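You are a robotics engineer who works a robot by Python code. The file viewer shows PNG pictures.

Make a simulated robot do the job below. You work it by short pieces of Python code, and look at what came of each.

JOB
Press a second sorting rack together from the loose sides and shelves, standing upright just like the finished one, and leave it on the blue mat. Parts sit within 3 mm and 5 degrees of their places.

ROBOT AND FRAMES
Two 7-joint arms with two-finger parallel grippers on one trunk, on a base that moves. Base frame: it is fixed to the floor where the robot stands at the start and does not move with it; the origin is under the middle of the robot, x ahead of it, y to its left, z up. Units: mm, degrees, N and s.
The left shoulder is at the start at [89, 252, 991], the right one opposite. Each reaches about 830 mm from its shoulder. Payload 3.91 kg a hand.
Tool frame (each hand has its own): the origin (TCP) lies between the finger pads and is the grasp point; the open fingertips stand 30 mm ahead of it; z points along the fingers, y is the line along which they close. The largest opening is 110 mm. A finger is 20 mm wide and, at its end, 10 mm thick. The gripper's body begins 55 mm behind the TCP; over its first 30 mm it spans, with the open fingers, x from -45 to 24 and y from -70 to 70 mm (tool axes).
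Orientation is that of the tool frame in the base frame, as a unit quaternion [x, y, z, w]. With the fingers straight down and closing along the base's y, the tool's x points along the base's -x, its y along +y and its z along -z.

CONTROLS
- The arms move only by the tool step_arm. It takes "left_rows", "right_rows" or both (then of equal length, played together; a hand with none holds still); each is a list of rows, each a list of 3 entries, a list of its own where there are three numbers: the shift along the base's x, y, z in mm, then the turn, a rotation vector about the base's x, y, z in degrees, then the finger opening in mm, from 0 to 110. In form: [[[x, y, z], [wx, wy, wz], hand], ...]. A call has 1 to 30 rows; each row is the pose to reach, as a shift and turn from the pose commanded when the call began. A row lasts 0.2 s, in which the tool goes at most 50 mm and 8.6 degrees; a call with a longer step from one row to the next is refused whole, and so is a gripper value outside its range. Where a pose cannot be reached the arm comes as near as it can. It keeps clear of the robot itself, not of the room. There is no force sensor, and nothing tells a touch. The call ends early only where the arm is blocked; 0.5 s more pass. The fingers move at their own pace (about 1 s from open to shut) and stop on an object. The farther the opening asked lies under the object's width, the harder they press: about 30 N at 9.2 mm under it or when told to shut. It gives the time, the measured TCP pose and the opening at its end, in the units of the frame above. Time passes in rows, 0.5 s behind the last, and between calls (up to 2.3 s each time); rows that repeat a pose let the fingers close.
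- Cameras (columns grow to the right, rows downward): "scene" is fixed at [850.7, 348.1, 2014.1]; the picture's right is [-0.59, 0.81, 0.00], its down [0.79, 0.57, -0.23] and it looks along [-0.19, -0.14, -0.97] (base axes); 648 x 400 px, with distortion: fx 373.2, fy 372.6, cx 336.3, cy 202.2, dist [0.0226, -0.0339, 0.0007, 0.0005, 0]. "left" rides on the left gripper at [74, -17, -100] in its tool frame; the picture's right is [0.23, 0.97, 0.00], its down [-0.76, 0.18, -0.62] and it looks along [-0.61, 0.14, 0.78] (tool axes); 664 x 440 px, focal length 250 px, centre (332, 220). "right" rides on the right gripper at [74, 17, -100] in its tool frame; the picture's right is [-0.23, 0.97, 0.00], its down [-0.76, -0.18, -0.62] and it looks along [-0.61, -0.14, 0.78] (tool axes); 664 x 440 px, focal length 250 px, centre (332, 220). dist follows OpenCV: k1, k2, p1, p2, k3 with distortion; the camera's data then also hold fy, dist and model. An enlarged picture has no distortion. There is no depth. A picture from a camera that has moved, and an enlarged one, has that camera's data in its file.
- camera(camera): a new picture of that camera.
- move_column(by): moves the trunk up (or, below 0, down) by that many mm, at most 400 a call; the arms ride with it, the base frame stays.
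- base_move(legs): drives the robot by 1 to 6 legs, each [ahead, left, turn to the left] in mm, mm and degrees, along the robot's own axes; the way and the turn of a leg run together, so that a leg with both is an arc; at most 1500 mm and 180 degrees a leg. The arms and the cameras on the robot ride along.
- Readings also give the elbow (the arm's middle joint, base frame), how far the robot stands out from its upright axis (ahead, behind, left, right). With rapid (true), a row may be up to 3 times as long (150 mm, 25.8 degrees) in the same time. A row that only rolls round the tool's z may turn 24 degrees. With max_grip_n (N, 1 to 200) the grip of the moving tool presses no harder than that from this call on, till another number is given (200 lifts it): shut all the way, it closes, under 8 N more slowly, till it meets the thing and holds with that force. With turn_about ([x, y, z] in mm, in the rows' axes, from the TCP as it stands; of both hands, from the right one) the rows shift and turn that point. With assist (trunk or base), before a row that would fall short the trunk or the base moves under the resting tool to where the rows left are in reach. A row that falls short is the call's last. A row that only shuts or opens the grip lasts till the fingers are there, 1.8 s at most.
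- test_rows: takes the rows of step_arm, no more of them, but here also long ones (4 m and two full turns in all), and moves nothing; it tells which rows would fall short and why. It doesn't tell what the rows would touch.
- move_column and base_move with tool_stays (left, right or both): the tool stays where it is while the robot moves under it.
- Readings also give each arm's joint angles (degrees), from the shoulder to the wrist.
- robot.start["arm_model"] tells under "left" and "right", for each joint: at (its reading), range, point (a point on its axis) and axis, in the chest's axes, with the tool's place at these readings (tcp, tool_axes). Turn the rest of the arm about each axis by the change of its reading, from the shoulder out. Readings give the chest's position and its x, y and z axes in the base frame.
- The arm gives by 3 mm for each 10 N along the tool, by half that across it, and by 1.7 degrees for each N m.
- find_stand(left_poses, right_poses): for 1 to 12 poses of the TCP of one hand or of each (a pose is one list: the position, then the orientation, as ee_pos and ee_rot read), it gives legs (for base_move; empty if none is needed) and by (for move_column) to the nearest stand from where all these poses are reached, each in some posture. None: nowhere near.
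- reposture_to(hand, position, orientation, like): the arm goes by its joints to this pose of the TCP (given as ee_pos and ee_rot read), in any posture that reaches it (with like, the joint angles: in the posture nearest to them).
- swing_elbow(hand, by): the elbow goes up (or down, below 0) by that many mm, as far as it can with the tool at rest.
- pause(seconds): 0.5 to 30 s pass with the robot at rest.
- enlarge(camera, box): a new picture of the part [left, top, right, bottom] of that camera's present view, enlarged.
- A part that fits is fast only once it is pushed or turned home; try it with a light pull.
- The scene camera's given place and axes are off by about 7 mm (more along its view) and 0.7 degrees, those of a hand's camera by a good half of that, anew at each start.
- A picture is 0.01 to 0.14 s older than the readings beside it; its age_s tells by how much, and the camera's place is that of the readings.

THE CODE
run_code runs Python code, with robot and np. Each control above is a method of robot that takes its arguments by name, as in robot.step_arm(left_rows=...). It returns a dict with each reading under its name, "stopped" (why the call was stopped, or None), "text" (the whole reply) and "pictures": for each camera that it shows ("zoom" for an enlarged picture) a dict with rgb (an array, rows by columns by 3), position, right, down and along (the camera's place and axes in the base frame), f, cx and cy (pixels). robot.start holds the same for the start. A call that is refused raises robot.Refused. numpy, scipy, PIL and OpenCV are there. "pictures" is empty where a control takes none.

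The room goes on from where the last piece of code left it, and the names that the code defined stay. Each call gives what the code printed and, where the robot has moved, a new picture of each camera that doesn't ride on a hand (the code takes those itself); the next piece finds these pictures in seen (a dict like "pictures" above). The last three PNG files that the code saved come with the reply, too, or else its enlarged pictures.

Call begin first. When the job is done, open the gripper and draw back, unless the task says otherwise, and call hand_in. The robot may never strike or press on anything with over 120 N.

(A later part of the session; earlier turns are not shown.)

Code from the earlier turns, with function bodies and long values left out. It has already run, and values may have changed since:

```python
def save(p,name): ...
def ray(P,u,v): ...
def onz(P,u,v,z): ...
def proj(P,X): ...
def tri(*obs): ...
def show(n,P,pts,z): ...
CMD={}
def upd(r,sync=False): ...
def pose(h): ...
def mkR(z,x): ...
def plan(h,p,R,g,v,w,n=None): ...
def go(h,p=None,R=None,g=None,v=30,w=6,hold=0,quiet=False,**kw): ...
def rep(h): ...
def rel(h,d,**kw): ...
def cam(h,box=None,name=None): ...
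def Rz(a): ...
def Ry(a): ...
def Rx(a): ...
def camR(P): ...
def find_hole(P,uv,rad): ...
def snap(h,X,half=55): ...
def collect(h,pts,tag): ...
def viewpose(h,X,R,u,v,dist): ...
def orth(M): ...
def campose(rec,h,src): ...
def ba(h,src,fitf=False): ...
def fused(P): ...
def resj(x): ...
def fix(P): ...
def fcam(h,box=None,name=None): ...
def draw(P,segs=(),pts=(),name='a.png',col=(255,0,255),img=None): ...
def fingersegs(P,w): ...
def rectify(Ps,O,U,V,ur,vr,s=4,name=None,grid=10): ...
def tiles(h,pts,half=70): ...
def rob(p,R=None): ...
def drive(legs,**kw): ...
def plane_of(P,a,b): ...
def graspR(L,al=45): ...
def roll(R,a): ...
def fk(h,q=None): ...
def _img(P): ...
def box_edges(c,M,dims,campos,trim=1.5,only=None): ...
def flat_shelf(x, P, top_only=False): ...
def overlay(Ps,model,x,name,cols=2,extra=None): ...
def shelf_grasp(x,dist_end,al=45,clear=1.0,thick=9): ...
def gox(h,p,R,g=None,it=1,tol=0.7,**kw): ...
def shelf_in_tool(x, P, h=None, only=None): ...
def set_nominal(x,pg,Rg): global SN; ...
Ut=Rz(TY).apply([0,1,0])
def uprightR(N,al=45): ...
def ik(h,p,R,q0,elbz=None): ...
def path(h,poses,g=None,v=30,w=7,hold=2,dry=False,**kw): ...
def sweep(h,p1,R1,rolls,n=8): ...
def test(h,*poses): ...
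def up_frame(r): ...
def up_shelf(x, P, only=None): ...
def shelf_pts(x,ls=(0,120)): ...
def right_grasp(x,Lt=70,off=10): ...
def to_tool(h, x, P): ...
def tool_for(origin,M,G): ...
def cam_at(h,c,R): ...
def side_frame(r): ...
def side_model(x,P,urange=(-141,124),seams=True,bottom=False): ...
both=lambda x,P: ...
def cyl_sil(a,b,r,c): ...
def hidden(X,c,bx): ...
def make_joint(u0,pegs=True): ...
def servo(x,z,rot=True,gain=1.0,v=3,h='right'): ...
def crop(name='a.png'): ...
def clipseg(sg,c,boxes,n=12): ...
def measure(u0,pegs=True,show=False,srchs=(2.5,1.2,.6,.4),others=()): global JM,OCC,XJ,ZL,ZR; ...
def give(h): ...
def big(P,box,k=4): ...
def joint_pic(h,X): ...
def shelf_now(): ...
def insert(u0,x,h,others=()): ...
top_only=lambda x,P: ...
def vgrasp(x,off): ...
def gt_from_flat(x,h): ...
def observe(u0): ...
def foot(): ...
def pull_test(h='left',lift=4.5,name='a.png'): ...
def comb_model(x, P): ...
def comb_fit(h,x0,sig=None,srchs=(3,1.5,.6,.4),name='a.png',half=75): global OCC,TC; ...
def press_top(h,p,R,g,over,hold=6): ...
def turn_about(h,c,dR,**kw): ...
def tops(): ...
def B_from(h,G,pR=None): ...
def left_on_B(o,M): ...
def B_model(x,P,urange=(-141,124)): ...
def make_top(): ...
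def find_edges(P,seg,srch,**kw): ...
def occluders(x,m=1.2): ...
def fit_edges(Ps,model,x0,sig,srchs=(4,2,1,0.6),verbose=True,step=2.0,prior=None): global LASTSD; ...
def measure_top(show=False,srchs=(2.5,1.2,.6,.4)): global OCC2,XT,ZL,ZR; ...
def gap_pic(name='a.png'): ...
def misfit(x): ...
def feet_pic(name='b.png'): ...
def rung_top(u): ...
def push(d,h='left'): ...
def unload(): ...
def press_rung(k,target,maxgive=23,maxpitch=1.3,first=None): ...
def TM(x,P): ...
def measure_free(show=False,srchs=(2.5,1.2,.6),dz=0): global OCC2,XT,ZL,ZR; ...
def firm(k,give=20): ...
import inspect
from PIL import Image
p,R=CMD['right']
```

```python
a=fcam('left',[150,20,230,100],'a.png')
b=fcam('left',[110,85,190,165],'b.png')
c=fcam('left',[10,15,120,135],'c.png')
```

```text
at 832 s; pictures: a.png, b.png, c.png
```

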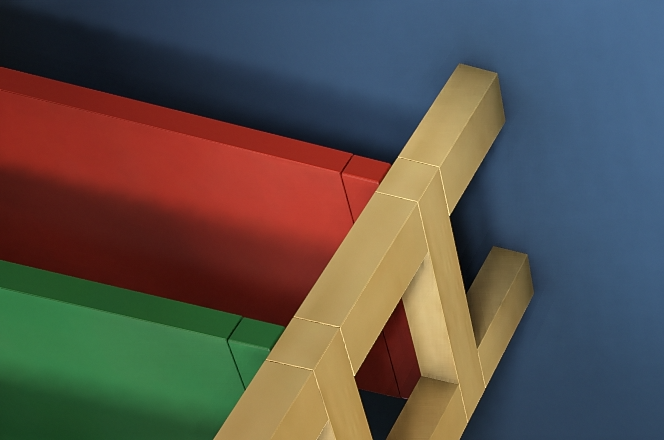

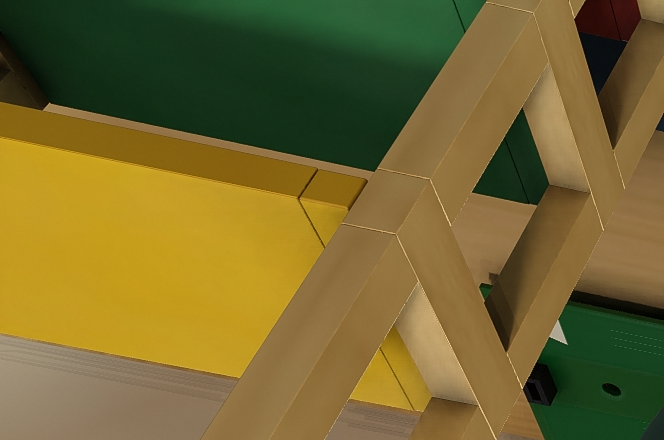

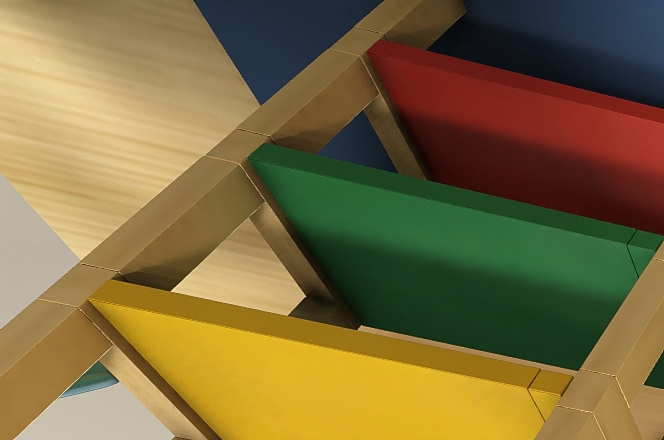

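```python
p,R=CMD['right']
q1=p+np.array([-20,-40,60.]); q2=p+np.array([-120,-70,130.])
print(test('right',(q1,R),(q2,R))['text'])
path('right',[(q1,R),(q2,R)],v=25)
pl,Rl=CMD['left']
t=np.array([465,-405,1040.])
print(test('left',(t,Rl))['text'])
go('left',p=t,v=25,hold=2)
a=fcam('left',None,'a.png')
print(a['position'])
```

```text
every row is in reach
every row is in reach
right pos [ 468.6 -728.1 1023.2] err [-0.8 -1.  -0.6] rerr [-0.19, -0.23, 0.09] w 84.8 q [98.0, 60.6, -31.5, 115.3, -59.5, 89.9, 148.3]
every row is in reach
every row is in reach
left pos [ 464.4 -405.  1040.5] err [-0.6  0.   0.5] rerr [0.12, 0.07, 0.04] w 109.7 q [152.3, 29.6, -80.8, 122.8, -79.0, 97.3, -86.0]
[ 355.  -414.7 1106.6]
at 837 s; pictures: scene, a.png
```

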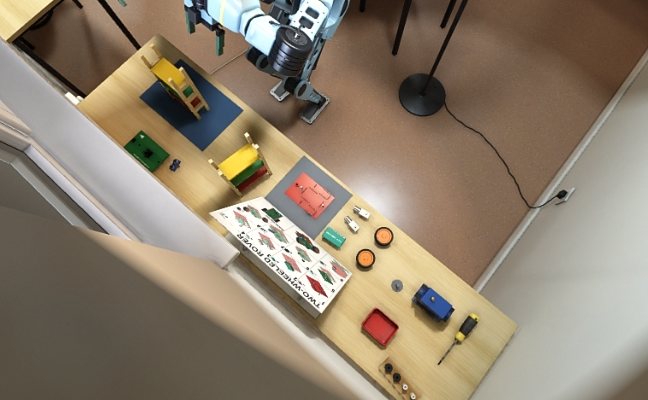

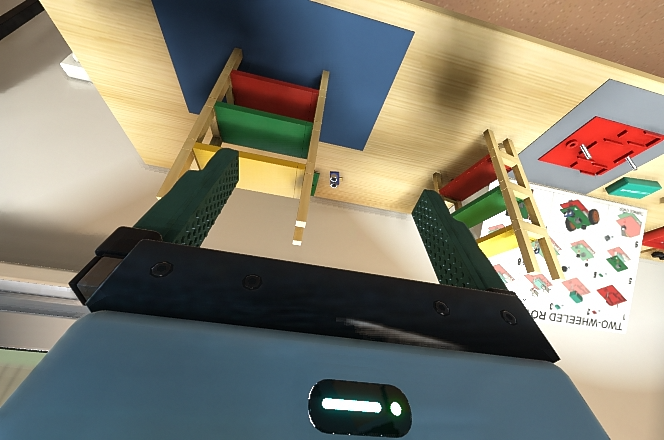

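```python
a=fcam('left',[270,75,350,140],'a.png')
b=fcam('left',[262,135,342,200],'b.png')
c=fcam('left',[140,35,350,250],'c.png')
```

```text
at 837 s; pictures: a.png, b.png, c.png
```

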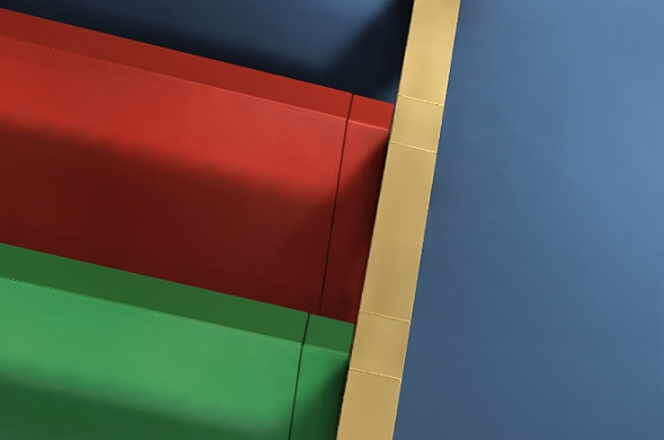

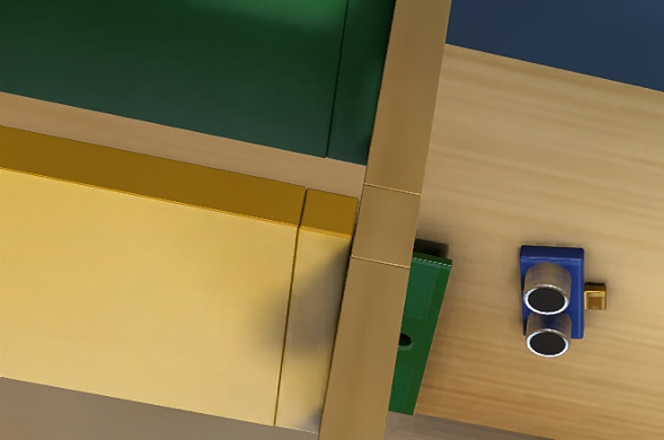

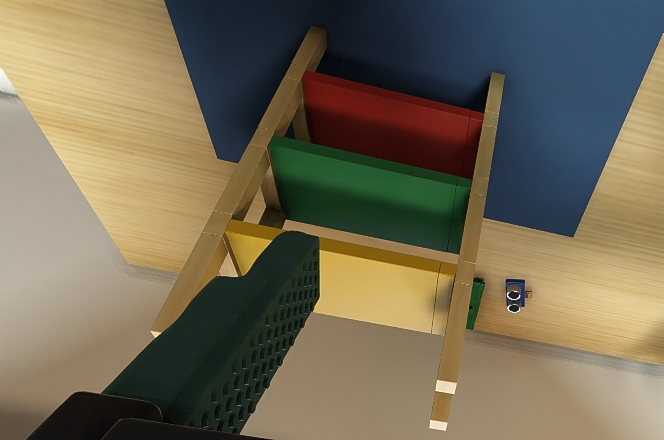

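```python
A=fcam('left',[430,115,590,290],'a.png')
B=fcam('left',[255,55,375,255],'b.png')
print(A['rgb'].shape,B['rgb'].shape)
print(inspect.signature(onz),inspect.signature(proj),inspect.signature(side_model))
```

```text
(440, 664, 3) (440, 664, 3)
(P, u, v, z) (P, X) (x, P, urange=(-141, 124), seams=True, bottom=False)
at 837 s; pictures: a.png, b.png
```

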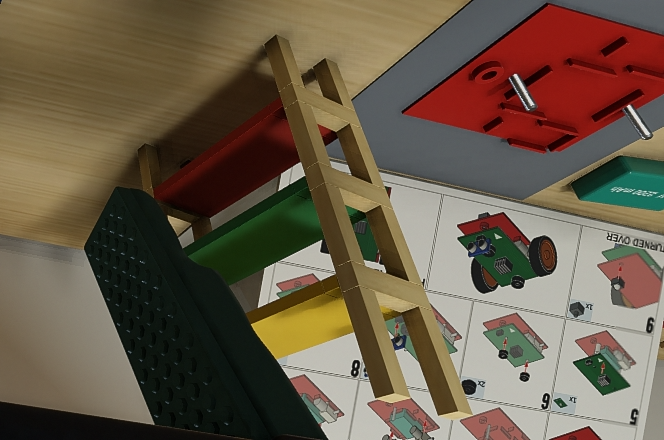

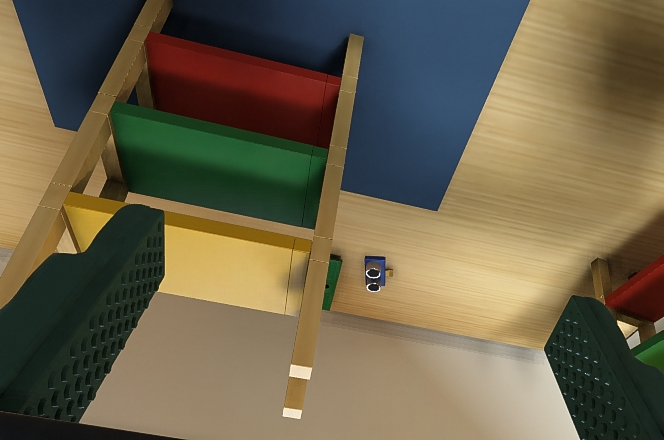

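```python
def ray(P,u,v):
    a=np.array(onz(P,u,v,0.)); c=np.array(P['position']); d=a-c; return c,d/np.linalg.norm(d)
def heights(P,foot,z0,pts):
    F=np.array(onz(P,foot[0],foot[1],z0)); out=[]
    for u,v in pts:
        c,d=ray(P,u,v)
        t=np.dot(F[:2]-c[:2],d[:2])/np.dot(d[:2],d[:2])
        X=c+t*d; out.append((round(X[2]-z0,1),round(np.linalg.norm(X[:2]-F[:2]),1)))
    return F.round(1),out
print('finished',heights(A,(277,35),719,[(292,83),(299,100),(320,163),(327,183),(352,261),(361,286),(394,393)]))
print('new',heights(B,(364,36),721,[(357,79),(355,94),(347,148),(344,167),(332,240),(329,263),(312,368)]))
```

```text
Traceback (most recent call last):
  File "code3", line 14, in onz
    o,d=ray(P,u,v); return o+d*(z-o[2])/d[2]
        ~~~^^^^^^^
  File "code119", line 2, in ray
    a=np.array(onz(P,u,v,0.)); c=np.array(P['position']); d=a-c; return c,d/np.linalg.norm(d)
               ~~~^^^^^^^^^^
  File "code3", line 14, in onz
    o,d=ray(P,u,v); return o+d*(z-o[2])/d[2]
        ~~~^^^^^^^
  File "code119", line 2, in ray
    a=np.array(onz(P,u,v,0.)); c=np.array(P['position']); d=a-c; return c,d/np.linalg.norm(d)
               ~~~^^^^^^^^^^
RecursionError: maximum recursion depth exceeded
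at 837 s; pictures: none, as the robot has not moved
```

```python
def ray(P,u,v):
    d=np.array(P['along'])+np.array(P['right'])*(u-P['cx'])/P['f']+np.array(P['down'])*(v-P['cy'])/P.get('fy',P['f'])
    return np.array(P['position'],float),d/np.linalg.norm(d)
print([k for k in A if k!='rgb'])
print(proj(A,onz(A,277,35,719)))
print('finished',heights(A,(277,35),719,[(292,83),(299,100),(320,163),(327,183),(352,261),(361,286),(394,393)]))
print('new',heights(B,(364,36),721,[(357,79),(355,94),(347,148),(344,167),(332,240),(329,263),(312,368)]))
```

```text
['position', 'right', 'down', 'along', 'f', 'cx', 'cy', 'age_s', 'pose', 'hand', 'tp', 'tR']
[277.  35.]
finished (array([ 626. , -128.6,  719. ]), [(np.float64(47.2), np.float64(0.4)), (np.float64(63.2), np.float64(0.3)), (np.float64(116.5), np.float64(0.4)), (np.float64(132.1), np.float64(0.6)), (np.float64(186.9), np.float64(0.3)), (np.float64(203.0), np.float64(0.6)), (np.float64(264.0), np.float64(0.3))])
new (array([ 575.9, -422. ,  721. ]), [(np.float64(49.2), np.float64(0.1)), (np.float64(64.8), np.float64(0.2)), (np.float64(115.9), np.float64(0.5)), (np.float64(132.3), np.float64(0.5)), (np.float64(188.0), np.float64(0.3)), (np.float64(203.6), np.float64(0.6)), (np.float64(265.3), np.float64(0.4))])
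at 837 s; pictures: none, as the robot has not moved
```

```python
pl,Rl=CMD['left']
t=np.array([400,-300,1090.])
print(test('left',(t,Rl))['text'])
go('left',p=t,v=25,hold=2)
go('right',g=110,hold=4)
robot.pause(seconds=3)
now=robot.camera(camera='scene')['pictures']['scene']['rgb']
st=robot.start['pictures']['scene']['rgb']
Image.fromarray(np.vstack([st,now])).resize((972,1200),Image.LANCZOS).save('a.png')
d=np.abs(st.astype(int)-now.astype(int)).max(2)
Image.fromarray(np.clip(d*3,0,255).astype(np.uint8)).resize((1296,800)).save('b.png')
c=fcam('left',None,'c.png')
```

```text
left hand would fall short: row 1 (row 1: the arm would meet the robot's body; short by 90.0 mm and 0.0 degrees; the last pose is in reach with the trunk moved by 50.0 mm; with assist the robot looks for a place from which the rows are in reach)
left hand would fall short: row 1 (row 1: the arm would meet the robot's body; short by 90.0 mm and 0.0 degrees; the last pose is in reach with the trunk moved by 50.0 mm; with assist the robot looks for a place from which the rows are in reach)
left pos [ 443.2 -370.9 1054.7] err [ 43.2 -70.9 -35.3] rerr [0.14, 0.07, -0.07] w 109.7 q [154.1, 35.4, -77.3, 127.4, -74.4, 99.6, -86.4]
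right pos [ 468.6 -728.  1023.1] err [-0.8 -0.9 -0.7] rerr [-0.26, -0.3, 0.06] w 109.8 q [98.4, 60.4, -31.4, 115.2, -59.4, 90.2, 148.5]
at 842 s; pictures: scene, a.png, b.png, c.png
```

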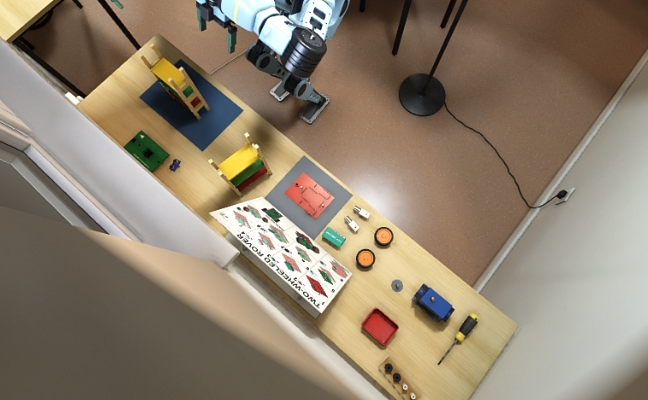

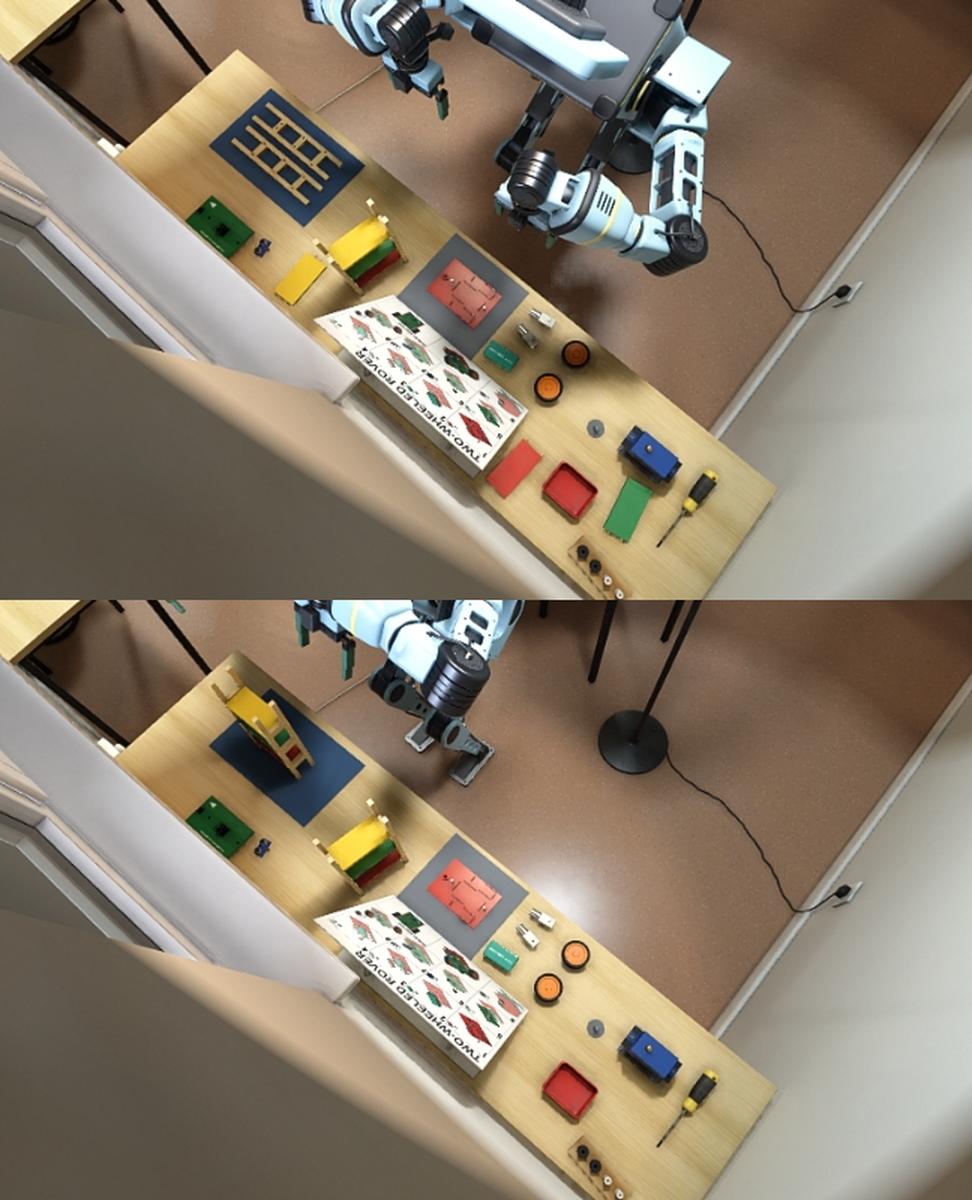

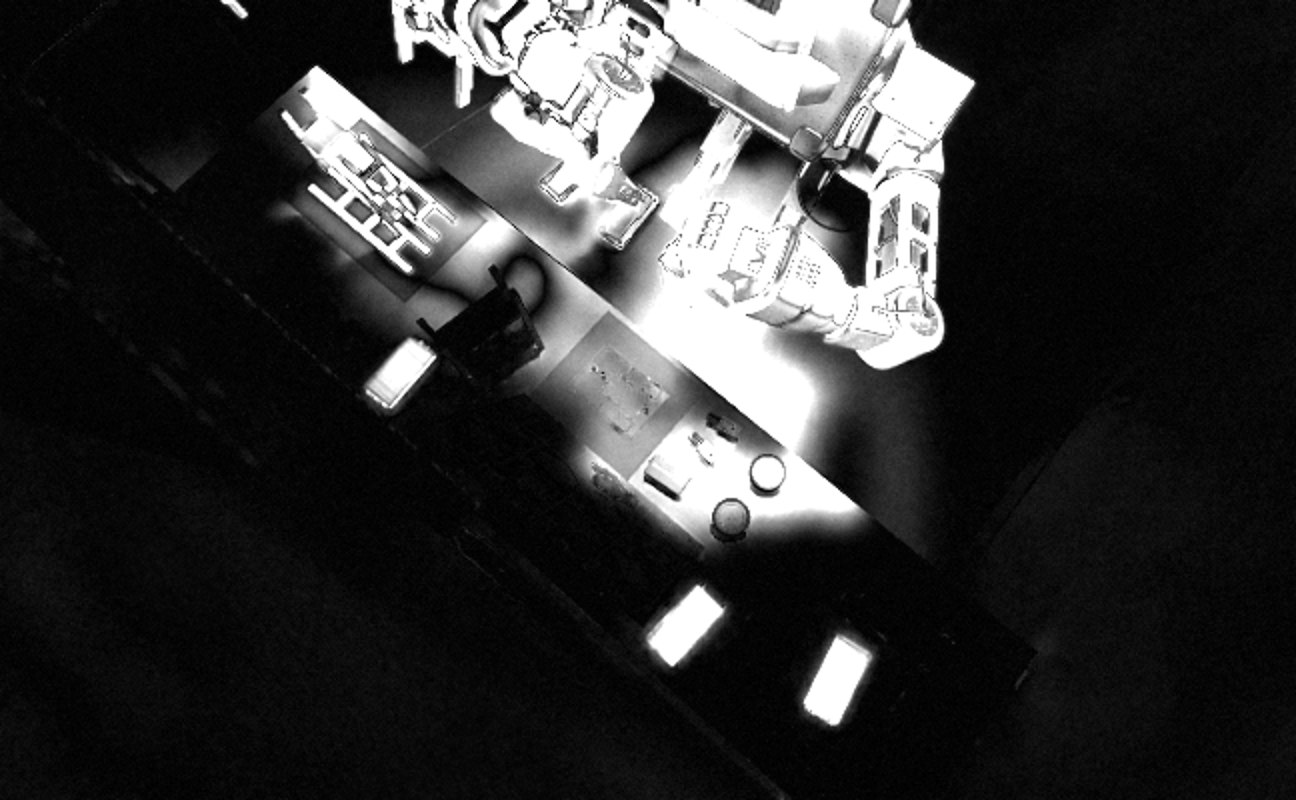

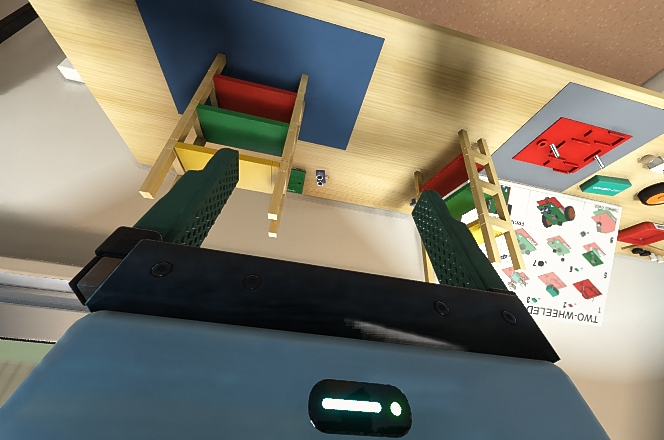

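```python
CMD['left']=pose('left')
t=np.array([480,-300,1075.])
r=robot.test_rows(left_rows=[[[float(v) for v in (t-CMD['left'][0])],[0,0,0],110]])
print(r['text'])
if 'every row is in reach' in r['text']:
    go('left',p=t,v=20,hold=2)
a=fcam('left',[0,0,520,300],'a.png')
b=cam('scene',[110,25,300,205],'b.png')
```

```text
every row is in reach
left pos [ 480.4 -299.  1076. ] err [0.4 1.  1. ] rerr [-0.11, 0.0, -0.02] w 109.7 q [152.2, 47.7, -75.6, 124.4, -75.7, 103.0, -101.5]
at 844 s; pictures: scene, a.png, b.png
```

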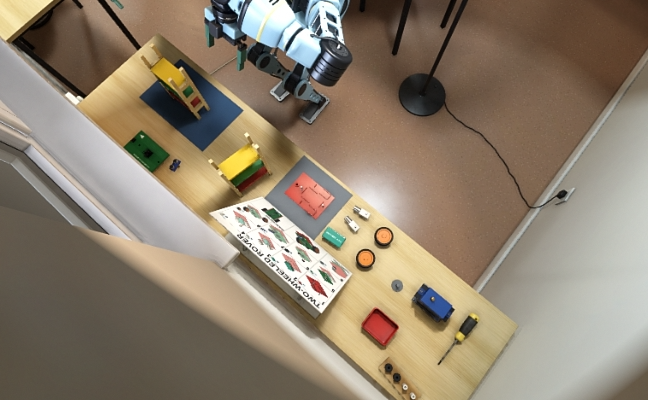

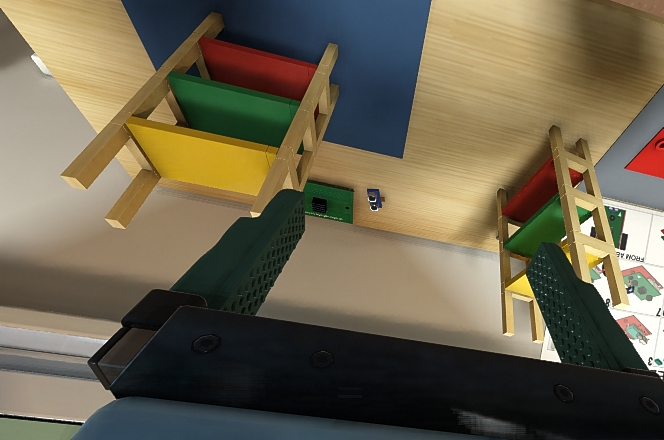

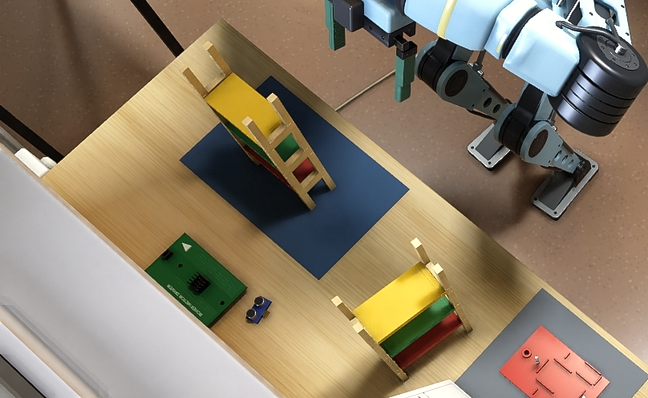

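Request:
hand_in()

```text
Handed in.
```

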